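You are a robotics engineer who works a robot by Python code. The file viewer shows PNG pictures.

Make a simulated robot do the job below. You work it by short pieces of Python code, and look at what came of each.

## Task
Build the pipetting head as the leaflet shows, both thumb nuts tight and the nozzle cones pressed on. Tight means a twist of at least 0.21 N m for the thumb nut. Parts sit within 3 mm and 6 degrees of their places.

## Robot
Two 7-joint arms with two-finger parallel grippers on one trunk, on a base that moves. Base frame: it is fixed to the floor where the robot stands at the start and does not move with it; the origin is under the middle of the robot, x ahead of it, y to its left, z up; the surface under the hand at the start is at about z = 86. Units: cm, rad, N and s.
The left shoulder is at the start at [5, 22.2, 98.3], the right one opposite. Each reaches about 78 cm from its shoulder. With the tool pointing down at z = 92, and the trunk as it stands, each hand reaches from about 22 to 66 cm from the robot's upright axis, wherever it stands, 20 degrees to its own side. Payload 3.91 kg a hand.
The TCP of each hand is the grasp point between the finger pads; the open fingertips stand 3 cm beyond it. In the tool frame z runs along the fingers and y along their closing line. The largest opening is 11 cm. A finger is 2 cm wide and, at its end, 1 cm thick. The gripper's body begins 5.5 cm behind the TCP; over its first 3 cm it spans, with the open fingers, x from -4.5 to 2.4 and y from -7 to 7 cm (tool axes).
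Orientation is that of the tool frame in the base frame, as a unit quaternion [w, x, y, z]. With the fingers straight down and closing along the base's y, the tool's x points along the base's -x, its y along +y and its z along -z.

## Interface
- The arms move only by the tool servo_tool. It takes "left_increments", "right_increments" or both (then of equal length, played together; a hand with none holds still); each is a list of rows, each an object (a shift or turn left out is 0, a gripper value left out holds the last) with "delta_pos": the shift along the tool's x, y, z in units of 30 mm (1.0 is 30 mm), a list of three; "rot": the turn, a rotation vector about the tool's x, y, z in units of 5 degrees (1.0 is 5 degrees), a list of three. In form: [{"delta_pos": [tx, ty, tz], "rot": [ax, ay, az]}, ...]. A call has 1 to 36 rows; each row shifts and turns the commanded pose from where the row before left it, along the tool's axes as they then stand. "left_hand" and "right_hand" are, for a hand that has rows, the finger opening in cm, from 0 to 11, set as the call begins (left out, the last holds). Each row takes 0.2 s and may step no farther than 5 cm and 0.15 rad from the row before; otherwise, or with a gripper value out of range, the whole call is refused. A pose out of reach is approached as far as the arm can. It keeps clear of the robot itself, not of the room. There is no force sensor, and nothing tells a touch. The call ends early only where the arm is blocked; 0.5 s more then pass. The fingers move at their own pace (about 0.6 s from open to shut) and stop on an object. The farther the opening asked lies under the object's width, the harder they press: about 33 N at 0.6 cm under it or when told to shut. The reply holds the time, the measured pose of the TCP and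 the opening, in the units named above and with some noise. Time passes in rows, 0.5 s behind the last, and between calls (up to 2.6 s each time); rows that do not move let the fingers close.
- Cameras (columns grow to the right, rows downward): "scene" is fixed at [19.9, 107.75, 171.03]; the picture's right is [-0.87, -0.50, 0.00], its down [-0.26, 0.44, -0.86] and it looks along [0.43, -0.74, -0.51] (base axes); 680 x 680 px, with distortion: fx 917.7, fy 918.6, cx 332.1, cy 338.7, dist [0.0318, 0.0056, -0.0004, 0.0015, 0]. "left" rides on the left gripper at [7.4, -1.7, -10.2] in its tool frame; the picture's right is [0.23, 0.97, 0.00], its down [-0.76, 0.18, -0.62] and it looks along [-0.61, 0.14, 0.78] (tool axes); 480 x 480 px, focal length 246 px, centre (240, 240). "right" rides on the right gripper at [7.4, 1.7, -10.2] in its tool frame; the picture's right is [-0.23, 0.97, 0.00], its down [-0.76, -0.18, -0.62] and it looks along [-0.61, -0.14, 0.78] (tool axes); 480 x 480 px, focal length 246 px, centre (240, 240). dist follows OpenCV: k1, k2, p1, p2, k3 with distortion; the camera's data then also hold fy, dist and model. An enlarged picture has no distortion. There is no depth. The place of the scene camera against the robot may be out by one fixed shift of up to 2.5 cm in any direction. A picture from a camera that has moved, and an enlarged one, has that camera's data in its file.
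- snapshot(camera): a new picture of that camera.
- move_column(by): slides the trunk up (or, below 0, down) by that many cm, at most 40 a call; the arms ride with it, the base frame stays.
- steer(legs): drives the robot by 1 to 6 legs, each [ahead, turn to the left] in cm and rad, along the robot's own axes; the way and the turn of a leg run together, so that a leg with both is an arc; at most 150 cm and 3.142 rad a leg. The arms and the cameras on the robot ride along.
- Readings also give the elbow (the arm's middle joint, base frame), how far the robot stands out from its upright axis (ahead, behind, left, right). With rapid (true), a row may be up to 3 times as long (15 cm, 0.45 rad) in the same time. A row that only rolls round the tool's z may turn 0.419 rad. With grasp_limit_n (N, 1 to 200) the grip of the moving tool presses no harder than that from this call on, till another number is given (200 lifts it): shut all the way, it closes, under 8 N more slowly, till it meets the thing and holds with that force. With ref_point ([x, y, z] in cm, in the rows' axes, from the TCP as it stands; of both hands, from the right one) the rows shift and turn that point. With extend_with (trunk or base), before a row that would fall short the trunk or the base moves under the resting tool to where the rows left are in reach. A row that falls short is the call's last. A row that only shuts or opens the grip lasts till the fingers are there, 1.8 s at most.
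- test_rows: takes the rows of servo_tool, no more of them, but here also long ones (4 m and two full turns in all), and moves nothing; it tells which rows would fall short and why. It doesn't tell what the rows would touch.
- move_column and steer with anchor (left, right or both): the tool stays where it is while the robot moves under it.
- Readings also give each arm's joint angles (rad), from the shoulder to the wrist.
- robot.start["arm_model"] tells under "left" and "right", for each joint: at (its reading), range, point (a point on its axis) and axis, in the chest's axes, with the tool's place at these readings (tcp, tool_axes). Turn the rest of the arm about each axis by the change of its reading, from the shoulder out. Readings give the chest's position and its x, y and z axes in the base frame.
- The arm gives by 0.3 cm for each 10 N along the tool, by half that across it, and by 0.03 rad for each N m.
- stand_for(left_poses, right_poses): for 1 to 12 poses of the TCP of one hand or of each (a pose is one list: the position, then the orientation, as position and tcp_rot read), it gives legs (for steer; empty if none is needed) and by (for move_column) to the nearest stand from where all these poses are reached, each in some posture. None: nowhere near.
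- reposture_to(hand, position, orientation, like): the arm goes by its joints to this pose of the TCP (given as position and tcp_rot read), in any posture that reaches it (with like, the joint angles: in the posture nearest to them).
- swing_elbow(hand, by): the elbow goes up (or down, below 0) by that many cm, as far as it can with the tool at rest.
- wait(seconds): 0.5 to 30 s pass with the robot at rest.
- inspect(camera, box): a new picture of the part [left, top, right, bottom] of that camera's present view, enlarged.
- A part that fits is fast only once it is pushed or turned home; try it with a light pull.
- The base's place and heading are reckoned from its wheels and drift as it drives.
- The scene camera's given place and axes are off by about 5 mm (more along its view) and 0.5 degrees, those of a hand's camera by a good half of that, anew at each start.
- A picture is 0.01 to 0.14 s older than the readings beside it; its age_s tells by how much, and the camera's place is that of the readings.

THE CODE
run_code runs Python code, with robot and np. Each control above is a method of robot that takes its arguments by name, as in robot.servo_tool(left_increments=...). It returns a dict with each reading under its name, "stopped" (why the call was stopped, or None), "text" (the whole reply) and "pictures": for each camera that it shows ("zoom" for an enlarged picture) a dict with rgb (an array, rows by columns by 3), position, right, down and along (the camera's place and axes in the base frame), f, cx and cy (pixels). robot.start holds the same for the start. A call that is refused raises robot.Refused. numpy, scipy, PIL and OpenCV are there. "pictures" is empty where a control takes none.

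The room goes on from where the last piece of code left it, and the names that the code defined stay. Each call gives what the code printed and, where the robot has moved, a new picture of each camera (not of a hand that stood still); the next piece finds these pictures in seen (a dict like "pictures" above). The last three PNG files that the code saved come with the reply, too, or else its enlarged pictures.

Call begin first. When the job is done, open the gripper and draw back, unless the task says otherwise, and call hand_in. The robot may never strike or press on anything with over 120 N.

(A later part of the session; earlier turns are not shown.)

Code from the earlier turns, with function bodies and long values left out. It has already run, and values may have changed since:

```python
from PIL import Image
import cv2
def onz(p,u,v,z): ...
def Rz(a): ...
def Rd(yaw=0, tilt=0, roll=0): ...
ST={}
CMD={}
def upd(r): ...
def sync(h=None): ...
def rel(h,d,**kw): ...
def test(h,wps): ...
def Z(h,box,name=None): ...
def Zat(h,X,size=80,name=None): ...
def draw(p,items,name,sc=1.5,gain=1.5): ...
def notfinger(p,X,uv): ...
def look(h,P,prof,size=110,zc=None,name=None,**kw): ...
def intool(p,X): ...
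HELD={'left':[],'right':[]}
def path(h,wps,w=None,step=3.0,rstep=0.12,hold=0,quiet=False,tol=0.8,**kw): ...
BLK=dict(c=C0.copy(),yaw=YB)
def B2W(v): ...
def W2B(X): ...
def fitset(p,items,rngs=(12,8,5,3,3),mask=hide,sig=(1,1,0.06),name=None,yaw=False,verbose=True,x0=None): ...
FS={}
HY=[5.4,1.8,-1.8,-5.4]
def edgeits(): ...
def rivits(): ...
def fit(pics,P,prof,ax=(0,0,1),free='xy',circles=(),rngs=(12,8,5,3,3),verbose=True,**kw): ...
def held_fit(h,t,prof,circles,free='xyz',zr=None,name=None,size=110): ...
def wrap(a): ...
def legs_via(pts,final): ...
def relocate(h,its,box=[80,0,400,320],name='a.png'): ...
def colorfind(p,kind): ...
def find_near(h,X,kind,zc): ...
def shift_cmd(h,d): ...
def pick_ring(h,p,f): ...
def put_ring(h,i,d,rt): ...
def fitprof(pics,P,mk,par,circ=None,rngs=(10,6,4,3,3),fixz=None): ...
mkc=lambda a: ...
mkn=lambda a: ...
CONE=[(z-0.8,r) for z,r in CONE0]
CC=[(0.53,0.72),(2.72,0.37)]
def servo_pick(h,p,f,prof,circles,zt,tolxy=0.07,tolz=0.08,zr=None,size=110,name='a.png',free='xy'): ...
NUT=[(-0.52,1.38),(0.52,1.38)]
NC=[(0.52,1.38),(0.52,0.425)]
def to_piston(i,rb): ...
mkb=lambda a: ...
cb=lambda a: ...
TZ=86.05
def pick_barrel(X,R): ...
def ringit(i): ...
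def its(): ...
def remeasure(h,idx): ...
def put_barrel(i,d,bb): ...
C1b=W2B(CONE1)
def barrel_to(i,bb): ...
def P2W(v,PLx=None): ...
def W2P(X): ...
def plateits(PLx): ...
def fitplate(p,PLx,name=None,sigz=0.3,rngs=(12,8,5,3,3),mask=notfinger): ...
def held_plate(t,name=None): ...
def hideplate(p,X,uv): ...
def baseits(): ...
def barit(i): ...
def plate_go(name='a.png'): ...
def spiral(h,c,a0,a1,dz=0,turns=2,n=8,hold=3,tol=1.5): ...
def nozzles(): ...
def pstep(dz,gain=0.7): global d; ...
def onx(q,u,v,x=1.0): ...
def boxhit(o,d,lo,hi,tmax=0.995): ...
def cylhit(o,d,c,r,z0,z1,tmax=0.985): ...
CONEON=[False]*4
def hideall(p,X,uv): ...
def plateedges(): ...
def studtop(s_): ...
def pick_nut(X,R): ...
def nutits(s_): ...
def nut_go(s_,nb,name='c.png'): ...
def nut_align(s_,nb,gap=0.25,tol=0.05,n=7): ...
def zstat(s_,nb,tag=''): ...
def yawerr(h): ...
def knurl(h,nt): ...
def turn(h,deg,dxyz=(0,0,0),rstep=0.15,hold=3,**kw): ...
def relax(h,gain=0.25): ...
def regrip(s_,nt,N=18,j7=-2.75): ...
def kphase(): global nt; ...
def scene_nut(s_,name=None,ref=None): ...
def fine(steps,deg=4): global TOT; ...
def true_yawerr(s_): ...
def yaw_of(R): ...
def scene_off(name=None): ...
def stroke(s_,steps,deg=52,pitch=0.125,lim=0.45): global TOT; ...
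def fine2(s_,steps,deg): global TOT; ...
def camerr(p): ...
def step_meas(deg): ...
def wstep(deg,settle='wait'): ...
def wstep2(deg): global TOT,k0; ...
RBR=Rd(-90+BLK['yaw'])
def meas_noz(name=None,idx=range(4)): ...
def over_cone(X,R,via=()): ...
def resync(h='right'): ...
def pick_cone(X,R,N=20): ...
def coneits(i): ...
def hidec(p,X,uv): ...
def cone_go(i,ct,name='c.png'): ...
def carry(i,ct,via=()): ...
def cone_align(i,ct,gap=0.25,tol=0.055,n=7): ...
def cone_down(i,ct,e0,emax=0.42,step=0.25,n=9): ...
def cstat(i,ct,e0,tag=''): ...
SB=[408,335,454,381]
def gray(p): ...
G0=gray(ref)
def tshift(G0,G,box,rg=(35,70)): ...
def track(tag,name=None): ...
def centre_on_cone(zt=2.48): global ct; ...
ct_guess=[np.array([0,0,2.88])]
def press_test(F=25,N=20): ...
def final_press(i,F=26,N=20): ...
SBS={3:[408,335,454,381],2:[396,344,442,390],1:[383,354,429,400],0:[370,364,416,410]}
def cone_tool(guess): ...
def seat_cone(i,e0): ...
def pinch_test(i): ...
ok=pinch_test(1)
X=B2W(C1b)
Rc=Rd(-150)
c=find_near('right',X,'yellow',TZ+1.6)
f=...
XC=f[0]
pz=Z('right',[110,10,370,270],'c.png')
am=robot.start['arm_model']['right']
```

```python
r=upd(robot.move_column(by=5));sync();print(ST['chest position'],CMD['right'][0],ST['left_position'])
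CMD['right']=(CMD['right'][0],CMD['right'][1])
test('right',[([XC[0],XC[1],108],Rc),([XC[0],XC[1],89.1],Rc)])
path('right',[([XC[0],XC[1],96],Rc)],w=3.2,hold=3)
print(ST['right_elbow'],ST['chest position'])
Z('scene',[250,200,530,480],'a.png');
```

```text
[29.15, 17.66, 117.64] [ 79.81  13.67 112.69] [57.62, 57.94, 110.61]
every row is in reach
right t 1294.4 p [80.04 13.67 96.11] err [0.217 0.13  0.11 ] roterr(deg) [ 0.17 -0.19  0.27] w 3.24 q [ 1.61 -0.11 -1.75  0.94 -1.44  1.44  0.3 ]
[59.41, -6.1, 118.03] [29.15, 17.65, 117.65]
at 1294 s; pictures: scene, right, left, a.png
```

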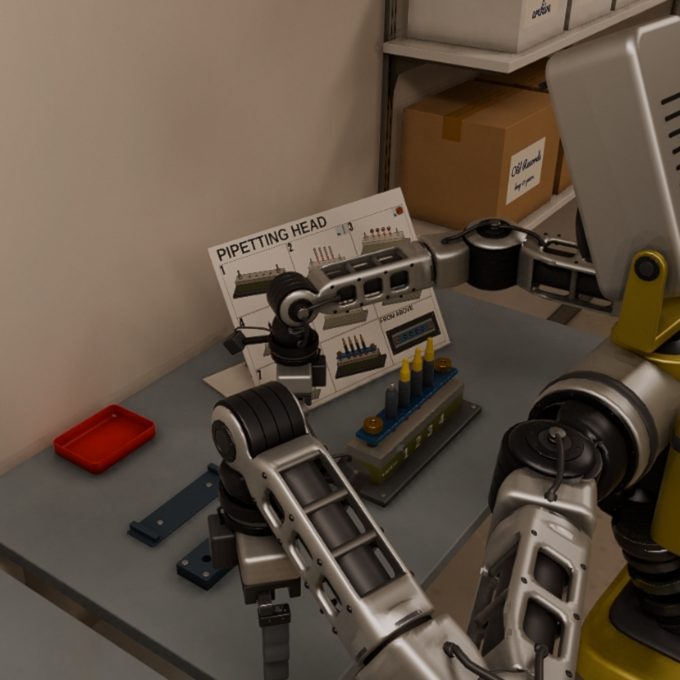

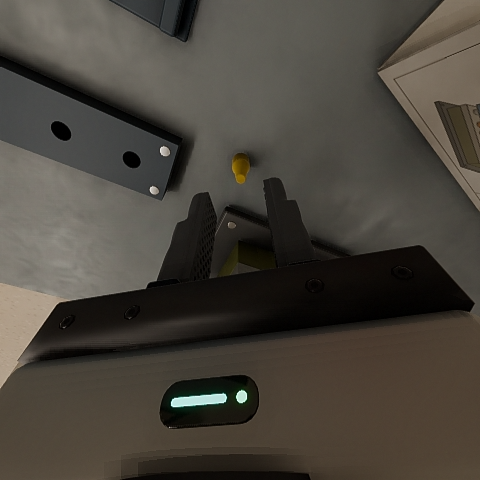

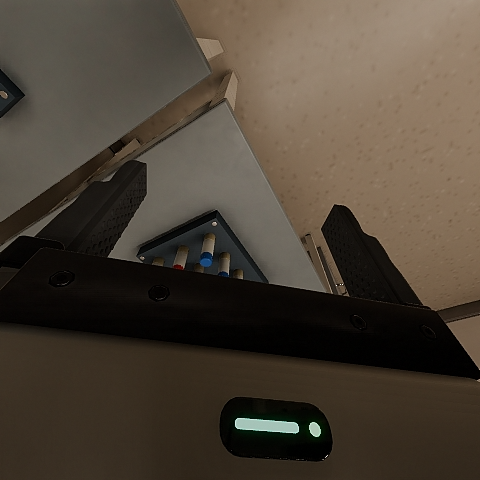

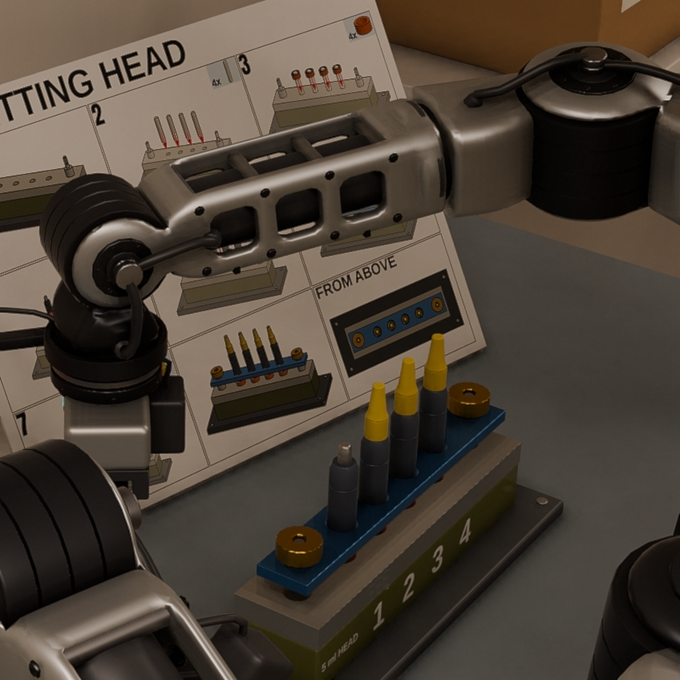

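```python
ct=pick_cone(XC,Rc);print(ST['right_elbow'])
carry(0,ct)
n,a=held_fit('right',ct,CONE,CC,'xyz',name='b.png');print(n);ct=(ct+n)/2
n,a=held_fit('right',ct,CONE,CC,'xyab');print(n,np.degrees(a))
d,e=cone_go(0,ct)
Z('scene',SBS[0],'a.png');
```

```text
right t 1296.1 p [79.52 13.45 93.23] err [-0.303 -0.09   0.16 ] roterr(deg) [ 0.17 -0.19  0.27] w 3.24 q [ 1.56 -0.1  -1.77  0.96 -1.46  1.4   0.32]
fit [79.942 13.534 86.77 ] tilt deg [0. 0.] dr 0.000 n 172 inl 0.76 med 0.41
[0.255 0.119 6.405]
in tool [ 0.117 -0.166  2.745]
in tool [-0.035 -0.062  2.493]
right t 1301.1 p [79.76 13.53 89.36] err [-0.361 -0.215  0.14 ] roterr(deg) [-0.13 -0.39  0.27] w 1.35 q [ 1.48 -0.13 -1.81  0.89 -1.5   1.34  0.29]
fit [79.845 13.653 90.653] tilt deg [-0.29  0.2 ] dr 0.000 n 118 inl 0.81 med 0.25
[-0.083  0.008  2.573]
[59.3, -6.16, 116.92]
right t 1306.5 p [ 68.6    4.6  104.71] err [-0.212 -0.256 -0.089] roterr(deg) [-0.25 -0.07  0.05] w 1.35 q [ 1.75  0.4  -1.6   1.74 -1.4   1.59 -0.31]
fit [ 68.572   4.544 102.133] tilt deg [-0.14  0.31] dr 0.000 n 121 inl 0.88 med 0.34
[-0.057  0.015  2.538]
fit [ 68.568   4.535 102.116] tilt deg [-0.16  0.22] dr 0.000 n 121 inl 0.88 med 0.36
[-0.066  0.013  2.555] [ -0.094  -0.006 -57.296]
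to go [ 0.151  0.182 -1.195] sh [-0.092 -0.147 -0.106] n 187 inl 0.96  true-cmd z 0.11
at 1307 s; pictures: scene, right, b.png, c.png, a.png
```

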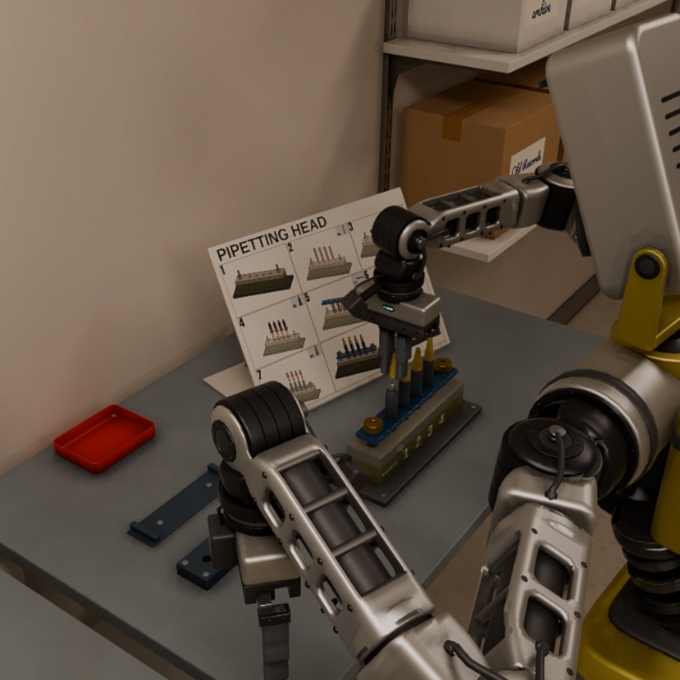

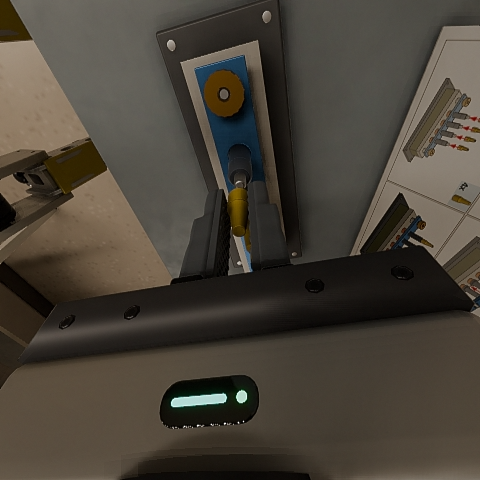

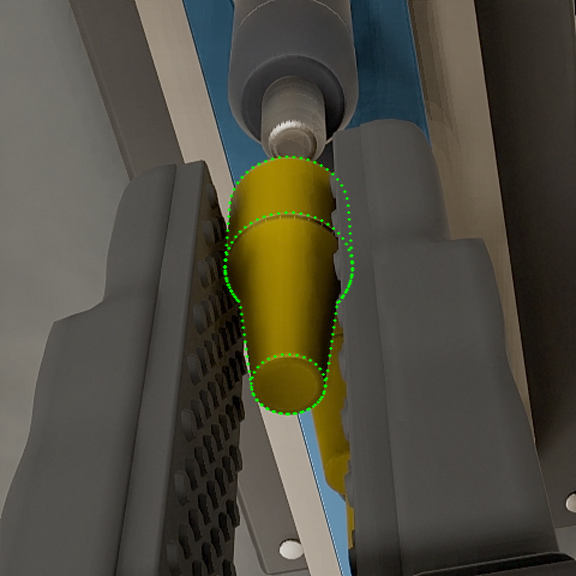

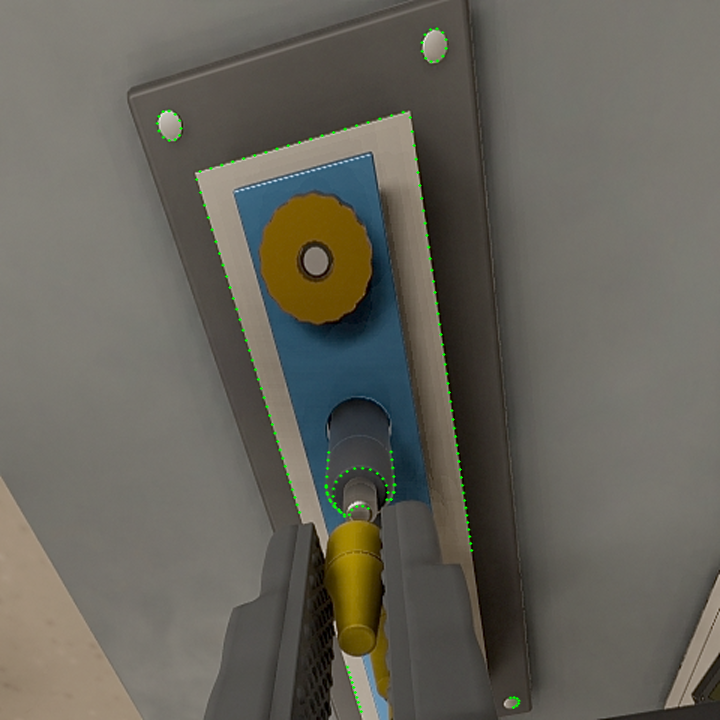

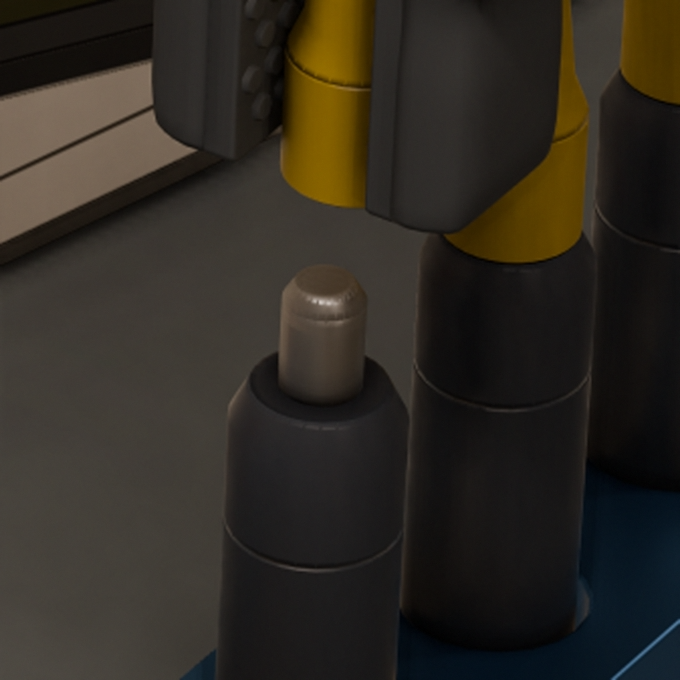

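```python
d,e=cone_align(0,ct)
Z('scene',SBS[0],'b.png')
assert np.linalg.norm(d[:2])<0.09
seat_cone(0,0.1)
ok=pinch_test(0);print(ok)
```

```text
to go [ 0.151  0.182 -1.196] sh [-0.092 -0.147 -0.106] n 187 inl 0.96  true-cmd z 0.11
to go [-0.016  0.008 -0.374] sh [-0.074 -0.011 -0.091] n 155 inl 0.99  true-cmd z 0.23
to go [ 0.079  0.065 -0.073] sh [-0.076 -0.064 -0.033] n 152 inl 0.99  true-cmd z 0.18
    step 0 depth -0.10 give 0.08 (3 N) in tool [-0.052  0.016  2.53 ]
to go [0.082 0.059 0.128] sh [-0.076 -0.019 -0.063] n 149 inl 0.99  true-cmd z 0.23
    step 1 depth 0.10 give 0.13 (4 N) in tool [-0.049  0.017  2.524]
to go [0.137 0.015 0.45 ] sh [ 0.007 -0.038 -0.004] n 142 inl 0.95  true-cmd z 0.16
    step 2 depth 0.42 give 0.06 (2 N) in tool [-0.049  0.017  2.526]
to go [ 0.145 -0.055  0.681] sh [-0.022 -0.067 -0.085] n 140 inl 0.96  true-cmd z 0.18
    step 3 depth 0.65 give 0.08 (3 N) in tool [-0.047  0.018  2.523]
to go [ 0.074 -0.094  1.018] sh [-0.007 -0.013 -0.02 ] n 131 inl 0.97  true-cmd z 0.09
    step 4 depth 1.00 give -0.01 (-0 N) in tool [-0.053  0.016  2.533]
to go [ 0.065 -0.11   1.22 ] sh [-0.037 -0.071 -0.068] n 131 inl 0.97  true-cmd z 0.14
    step 5 depth 1.19 give 0.04 (1 N) in tool [-0.048  0.018  2.523]
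to go [-0.008  0.021  1.242] sh [-0.057 -0.086  0.027] n 128 inl 1.00  true-cmd z 0.36
    step 6 depth 1.21 give 0.26 (9 N) in tool [-0.051  0.017  2.528]
to go [ 0.038 -0.002  1.244] sh [-0.084 -0.057  0.035] n 128 inl 0.97  true-cmd z 0.61
    step 7 depth 1.20 give 0.51 (17 N) in tool [-0.044  0.02   2.515]
to go [-0.006 -0.008  1.259] sh [-0.081 -0.055  0.041] n 124 inl 1.00  true-cmd z 0.93
    press depth 1.21 give 0.83 (28 N) in tool [-0.043  0.026  2.509]
  cone in tool [-0.062  0.001  2.607]
  cone in tool [-0.056  0.002  2.515]
to go [-0.047  0.037  1.237] sh [-0.052 -0.017 -0.051] n 127 inl 0.98  true-cmd z 0.26
to go [-0.021 -0.02   0.889] sh [-0.015 -0.025  0.019] n 128 inl 1.00  true-cmd z 0.11
to go [0.057 0.016 0.861] sh [-0.074  0.007 -0.04 ] n 159 inl 0.94  true-cmd z 0.14
PINCH: hand rose 0.35, cone slid in the fingers 0.33, spring-back 0.03
True
at 1325 s; pictures: scene, right, b.png, c.png, a.png
```

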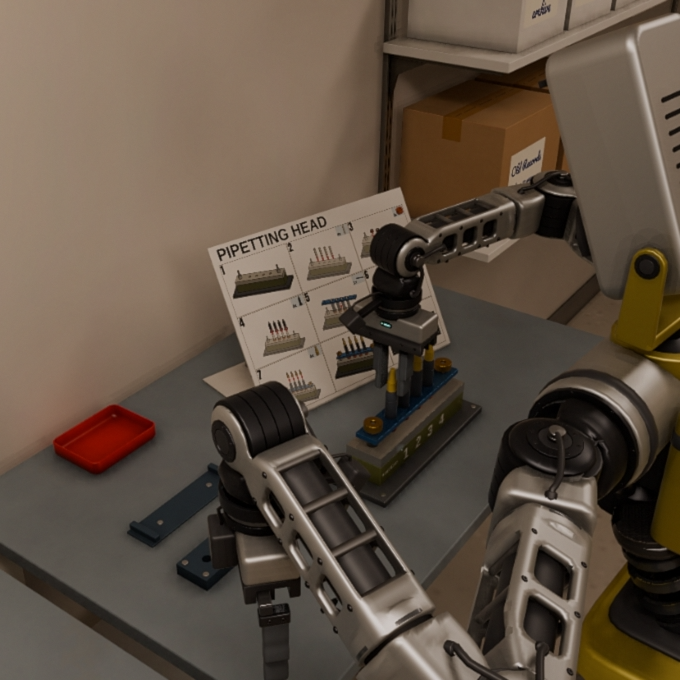

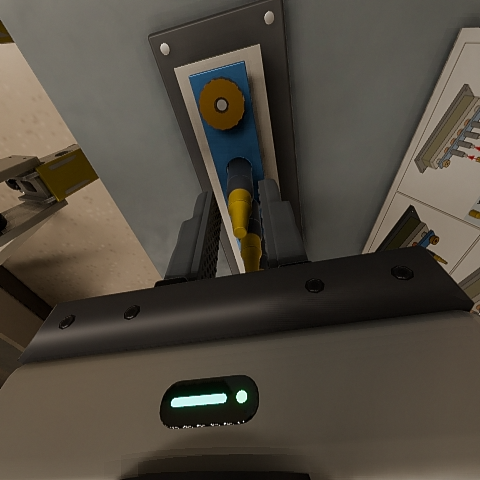

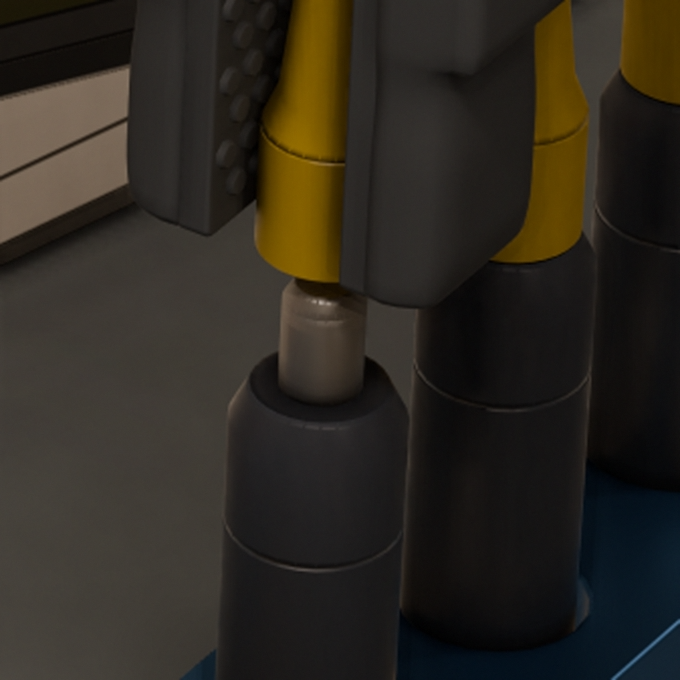

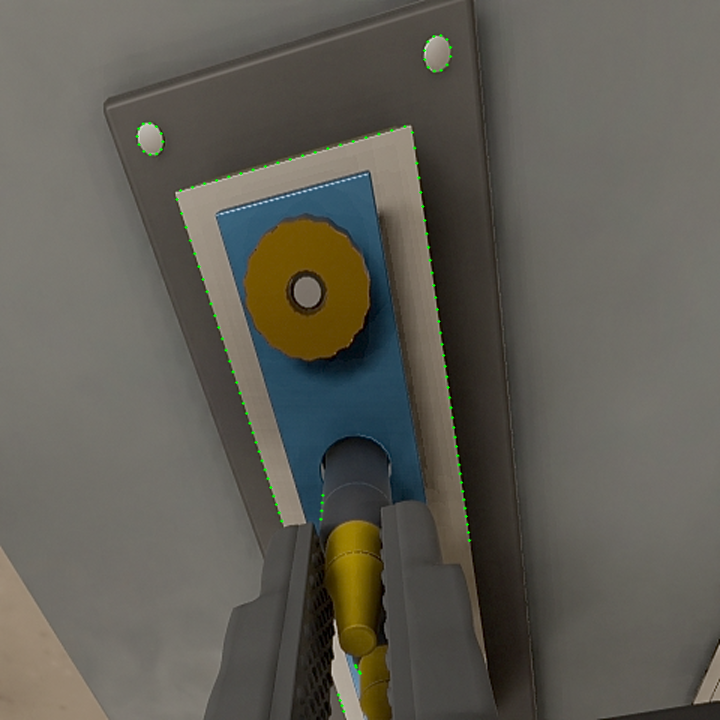

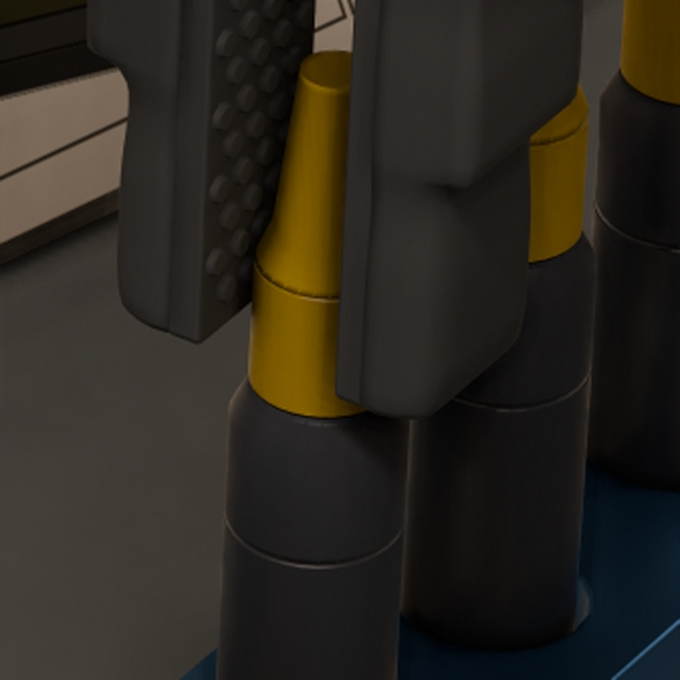

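```python
ct_guess[0]=np.array([0,0,2.5]);centre_on_cone(2.5)
final_press(0)
HELD['right']=[];CONEON[0]=True
rel('right',[0,0,7.5],step=1.5,quiet=True)
c=B2W([0,0,0])
path('right',[([c[0],c[1]+3,110],RBR),([c[0]+2,c[1],110],Rd(BLK['yaw']-20))],hold=4,w=11)
def meas_final(name=None):
    p=Z('right',[60,0,420,360])
    x=fitset(p,edgeits()+rivits(),mask=hideall,yaw=True,rngs=(10,6,4,3,3));cen=FS['cen'].copy()
    fw=lambda P:(P-cen)@Rz(np.degrees(x[3])).T+cen+x[:3]
    bw=lambda P:W2B((P-cen-x[:3])@Rz(np.degrees(x[3]))+cen)
    ds=[]
    for nm,Pb,prof,cc,fr in [('cone %d'%(i+1),[0,HY[i],7.6],CONE,CC,'xyab') for i in range(4)]+[('nut %d'%s,[0,s*10.2,3.28],NUT,NC,'xyz') for s in (1,-1)]:
        P0=fw(B2W(Pb));q=Zat('right',P0+[0,0,0.6],80);Pq=q['pt']+q['Rt']@intool(p,P0)
        f=fit(q,Pq,prof,circles=cc,free=fr,mask=notfinger,rngs=(14,10,6,4,3),verbose=False)
        print(nm,'off',bw(p['pt']+p['Rt']@intool(q,f[0]))-Pb,'tilt',np.degrees(f[1][:2]/f[1][2]))
        ds.append(cv2.resize(draw(q,[(f[0],prof,f[1],cc)],None,sc=1.0),(400,400)))
    if name: Image.fromarray(np.vstack([np.hstack(ds[:3]),np.hstack(ds[3:])])).save(name)
meas_final('a.png')
Z('scene',[345,325,465,445],'b.png');
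```

```text
cone in tool [-0.049  0.076  2.391]
  cone in tool [0.04  0.02  2.493]
to go [-0.01   0.083  1.242] sh [-0.082 -0.052 -0.003] n 157 inl 0.94  true-cmd z 0.17
to go [-0.086 -0.04   1.286] sh [-0.016 -0.057  0.021] n 125 inl 1.00  true-cmd z 0.90
   pressed with 25 N
right t 1337.6 p [ 69.91  -0.23 110.1 ] err [-0.202  0.218  0.1  ] roterr(deg) [-0.03 -0.11 -0.23] w 11.0 q [ 1.77  0.49 -1.46  1.66 -1.37  1.75 -1.67]
set shift [-0.161  0.084 -0.002] yaw -0.20 n 166 inl 0.96 med 0.18
cone 1 off [ 0.054 -0.094 -0.   ] tilt [-0.121 -0.04 ]
cone 2 off [ 0.    -0.029 -0.   ] tilt [-0.051  0.053]
cone 3 off [ 0.05 -0.03 -0.  ] tilt [-0.024  0.023]
cone 4 off [ 0.045  0.013 -0.   ] tilt [-0.102  0.097]
nut 1 off [ 0.06  -0.019 -0.241] tilt [0. 0.]
nut -1 off [ 0.059 -0.149 -0.216] tilt [0. 0.]
at 1338 s; pictures: scene, right, a.png, b.png
```

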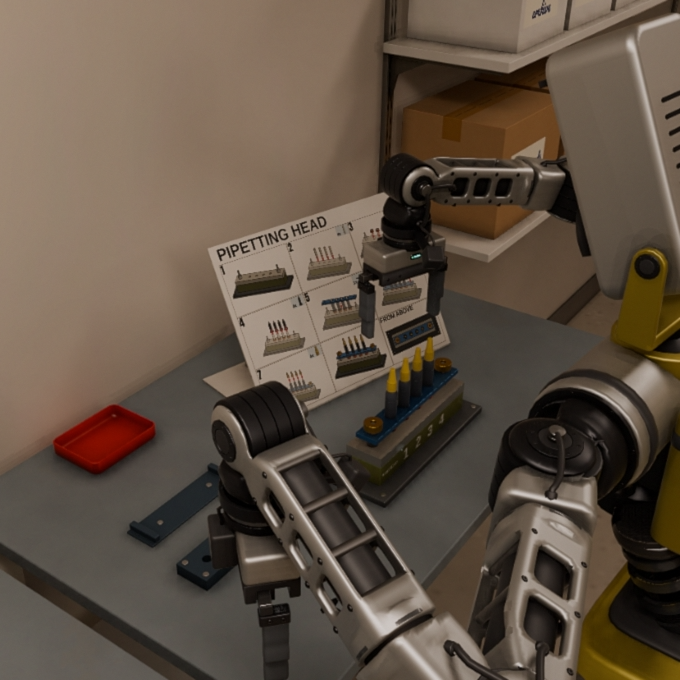

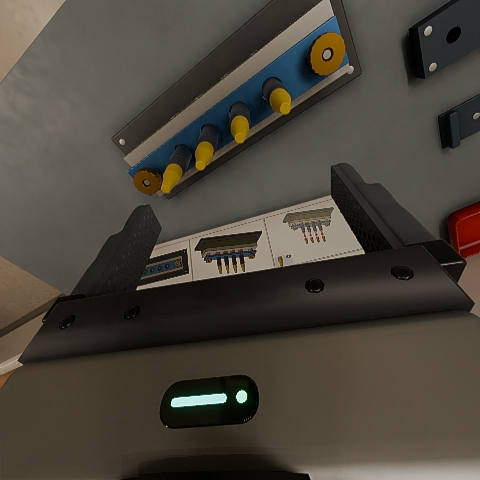

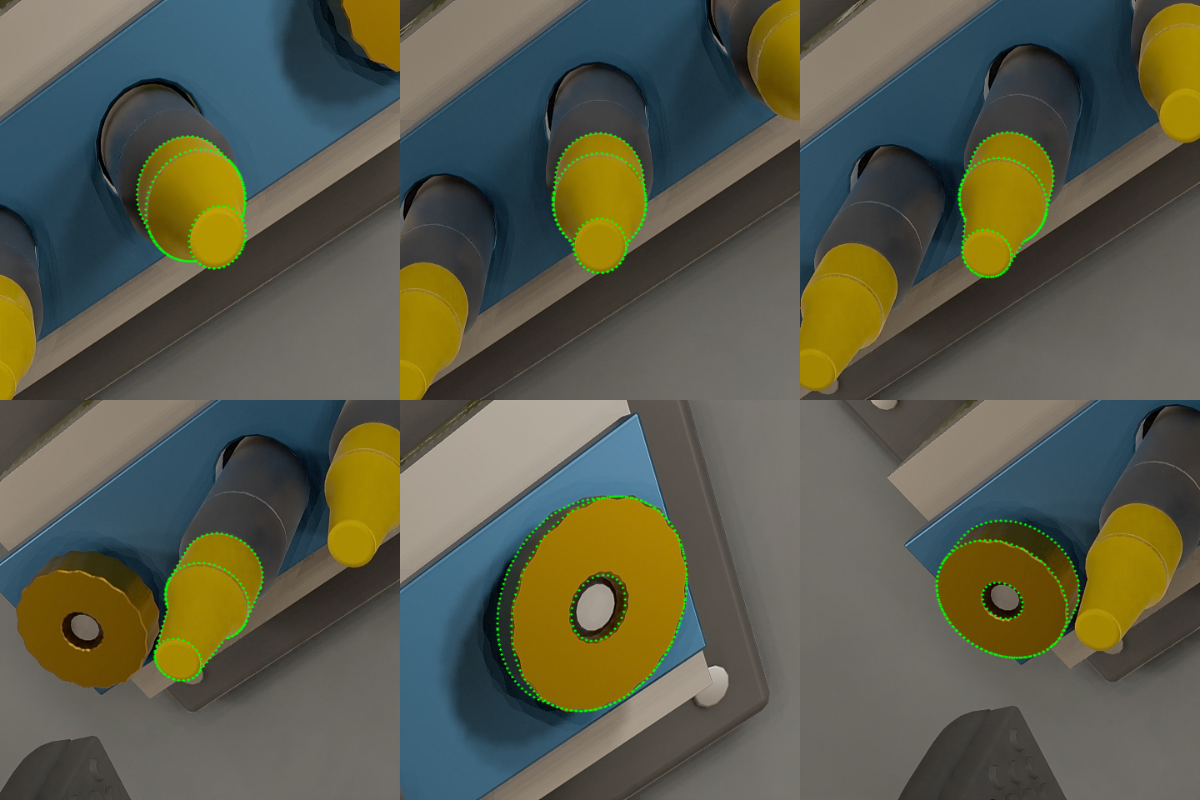

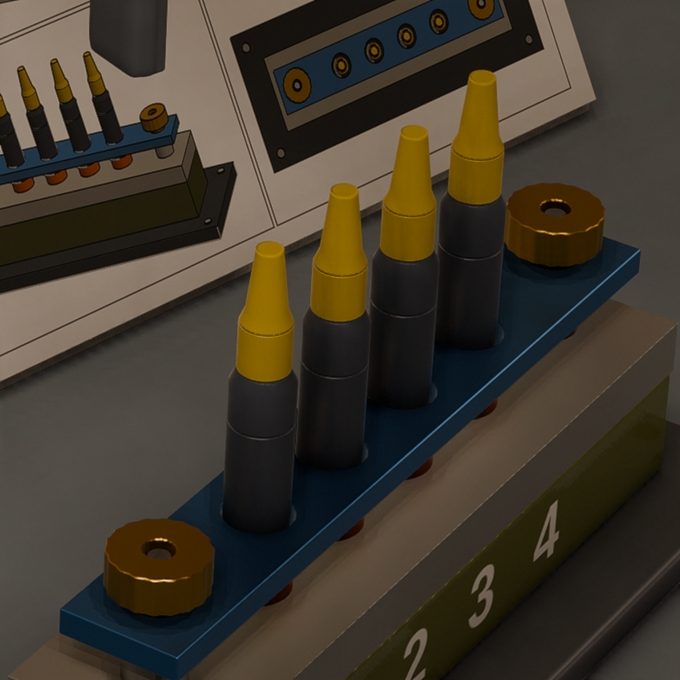

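```python
test('right',[([62,-8,113],Rd(-35)),([54,-24,113],Rd(-50))])
path('right',[([62,-8,113],Rd(-35)),([54,-24,113],Rd(-50))],hold=3,w=11)
upd(robot.wait(seconds=3))
now=robot.snapshot(camera='scene')['pictures']['scene']['rgb'];st=robot.start['pictures']['scene']['rgb']
Image.fromarray(np.hstack([st,now])).save('a.png')
Z('scene',[320,300,480,460],'b.png')
Z('scene',[205,180,455,430],'c.png')
print(ST['right_position'],ST['left_position'],ST['right_grip_width'],ST['left_grip_width'])
```

```text
every row is in reach
right t 1340.3 p [ 53.77 -23.84 113.13] err [-0.23  0.16  0.13] roterr(deg) [-0.05 -0.1   0.2 ] w 11.0 q [ 1.87  1.4  -1.38  2.05 -1.29  1.96 -1.77]
[53.79, -23.81, 113.13] [57.61, 57.95, 110.8] 11.0 10.97
at 1343 s; pictures: scene, right, a.png, b.png, c.png
```

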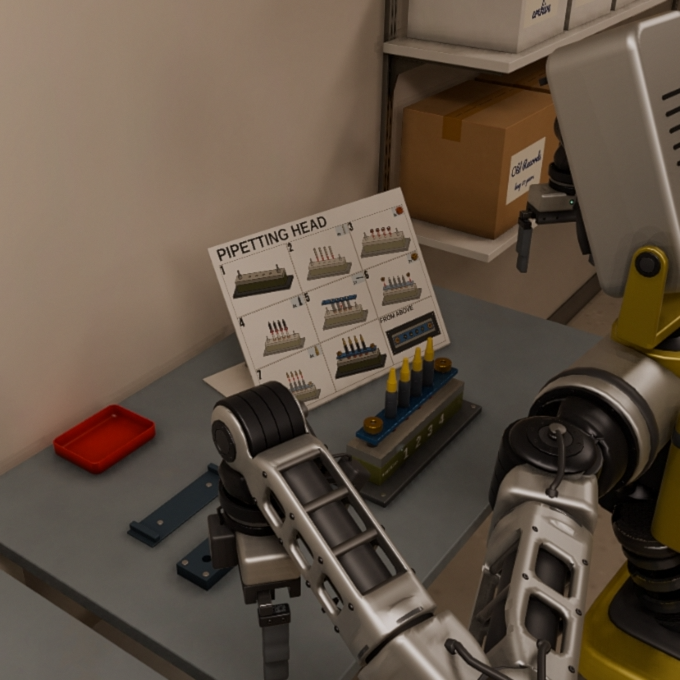

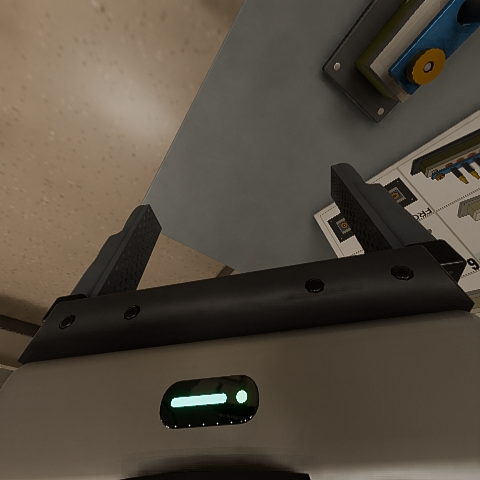

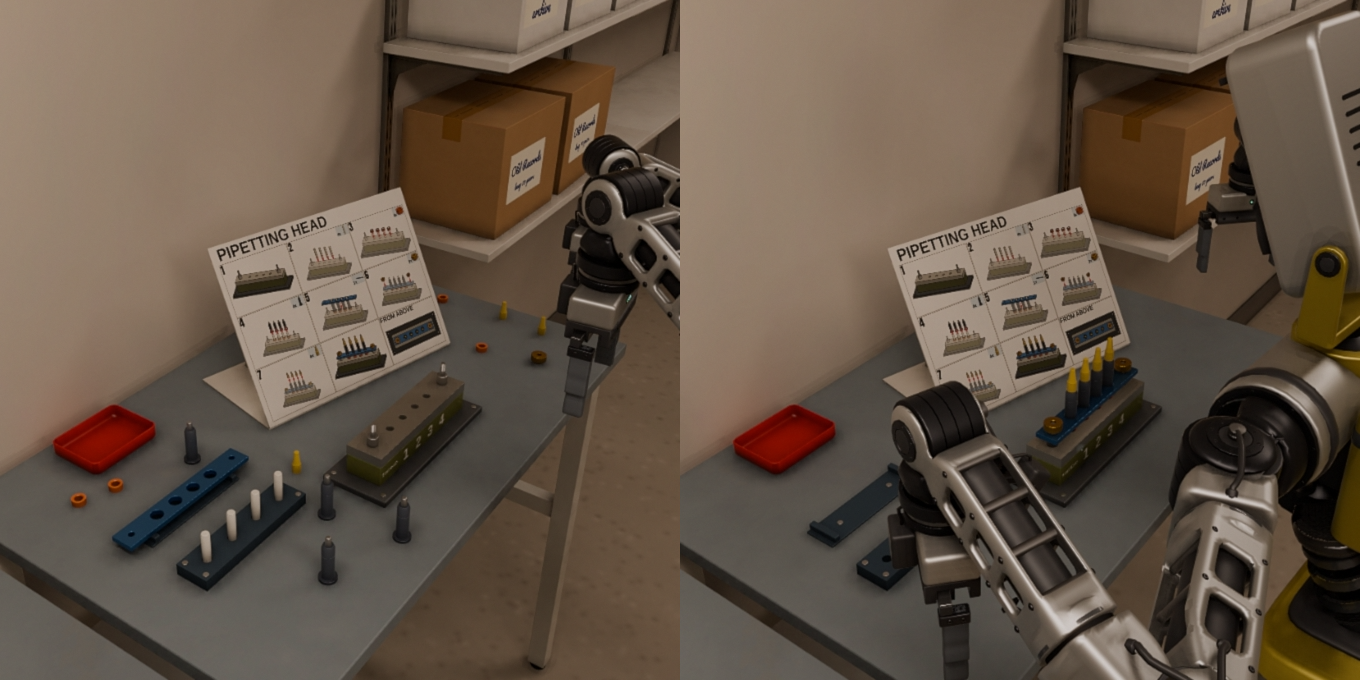

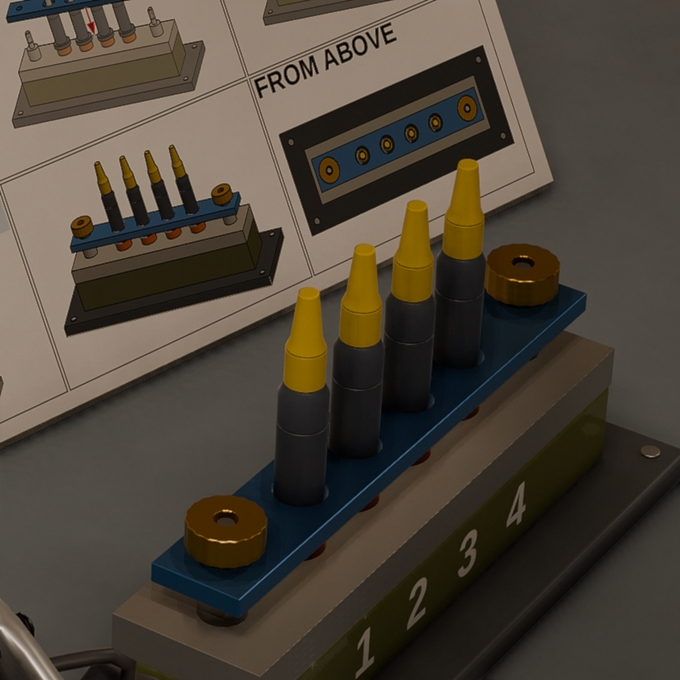

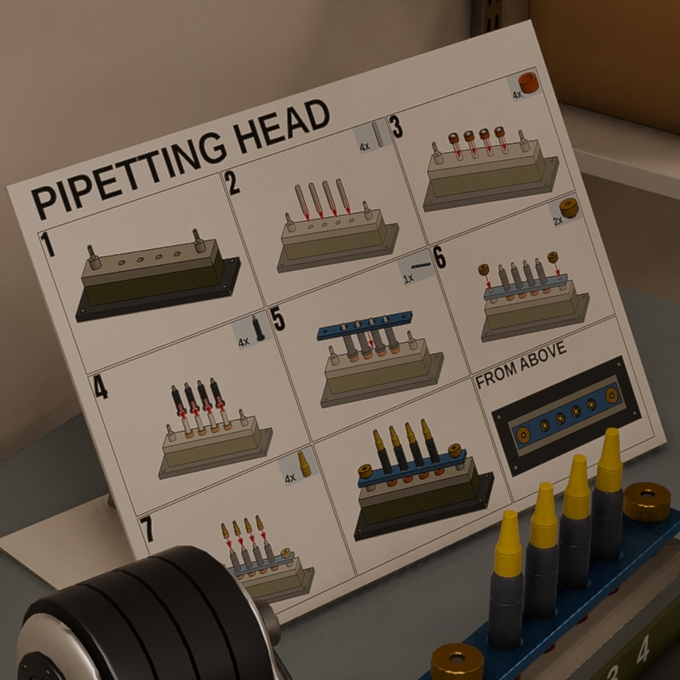

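```python
G=gray(Z('scene',SB));c=tshift(G0,G,(240,235,312,290));b=tshift(G0,G,(222,485,372,540));print('cone 4 gap vs pressed state %.3f'%((b[1]-c[1])/82.3),c,b)
ims=[Z('scene',SBS[i])['rgb'][20:620,190:440] for i in range(4)]
Image.fromarray(np.clip(np.hstack(ims).astype(float)*1.6,0,255).astype(np.uint8)).save('a.png')
```

```text
cone 4 gap vs pressed state 0.000 (np.int64(-5), np.int64(0), 0.74) (np.int64(-4), np.int64(0), 0.97)
at 1343 s; pictures: a.png
```

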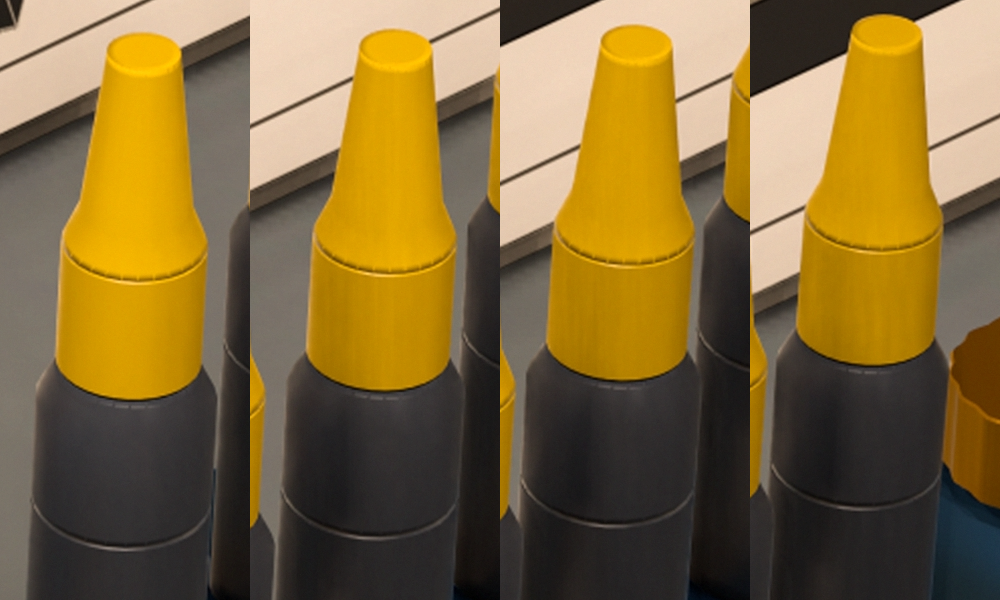

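Request:
hand_in()

```text
Handed in.
```

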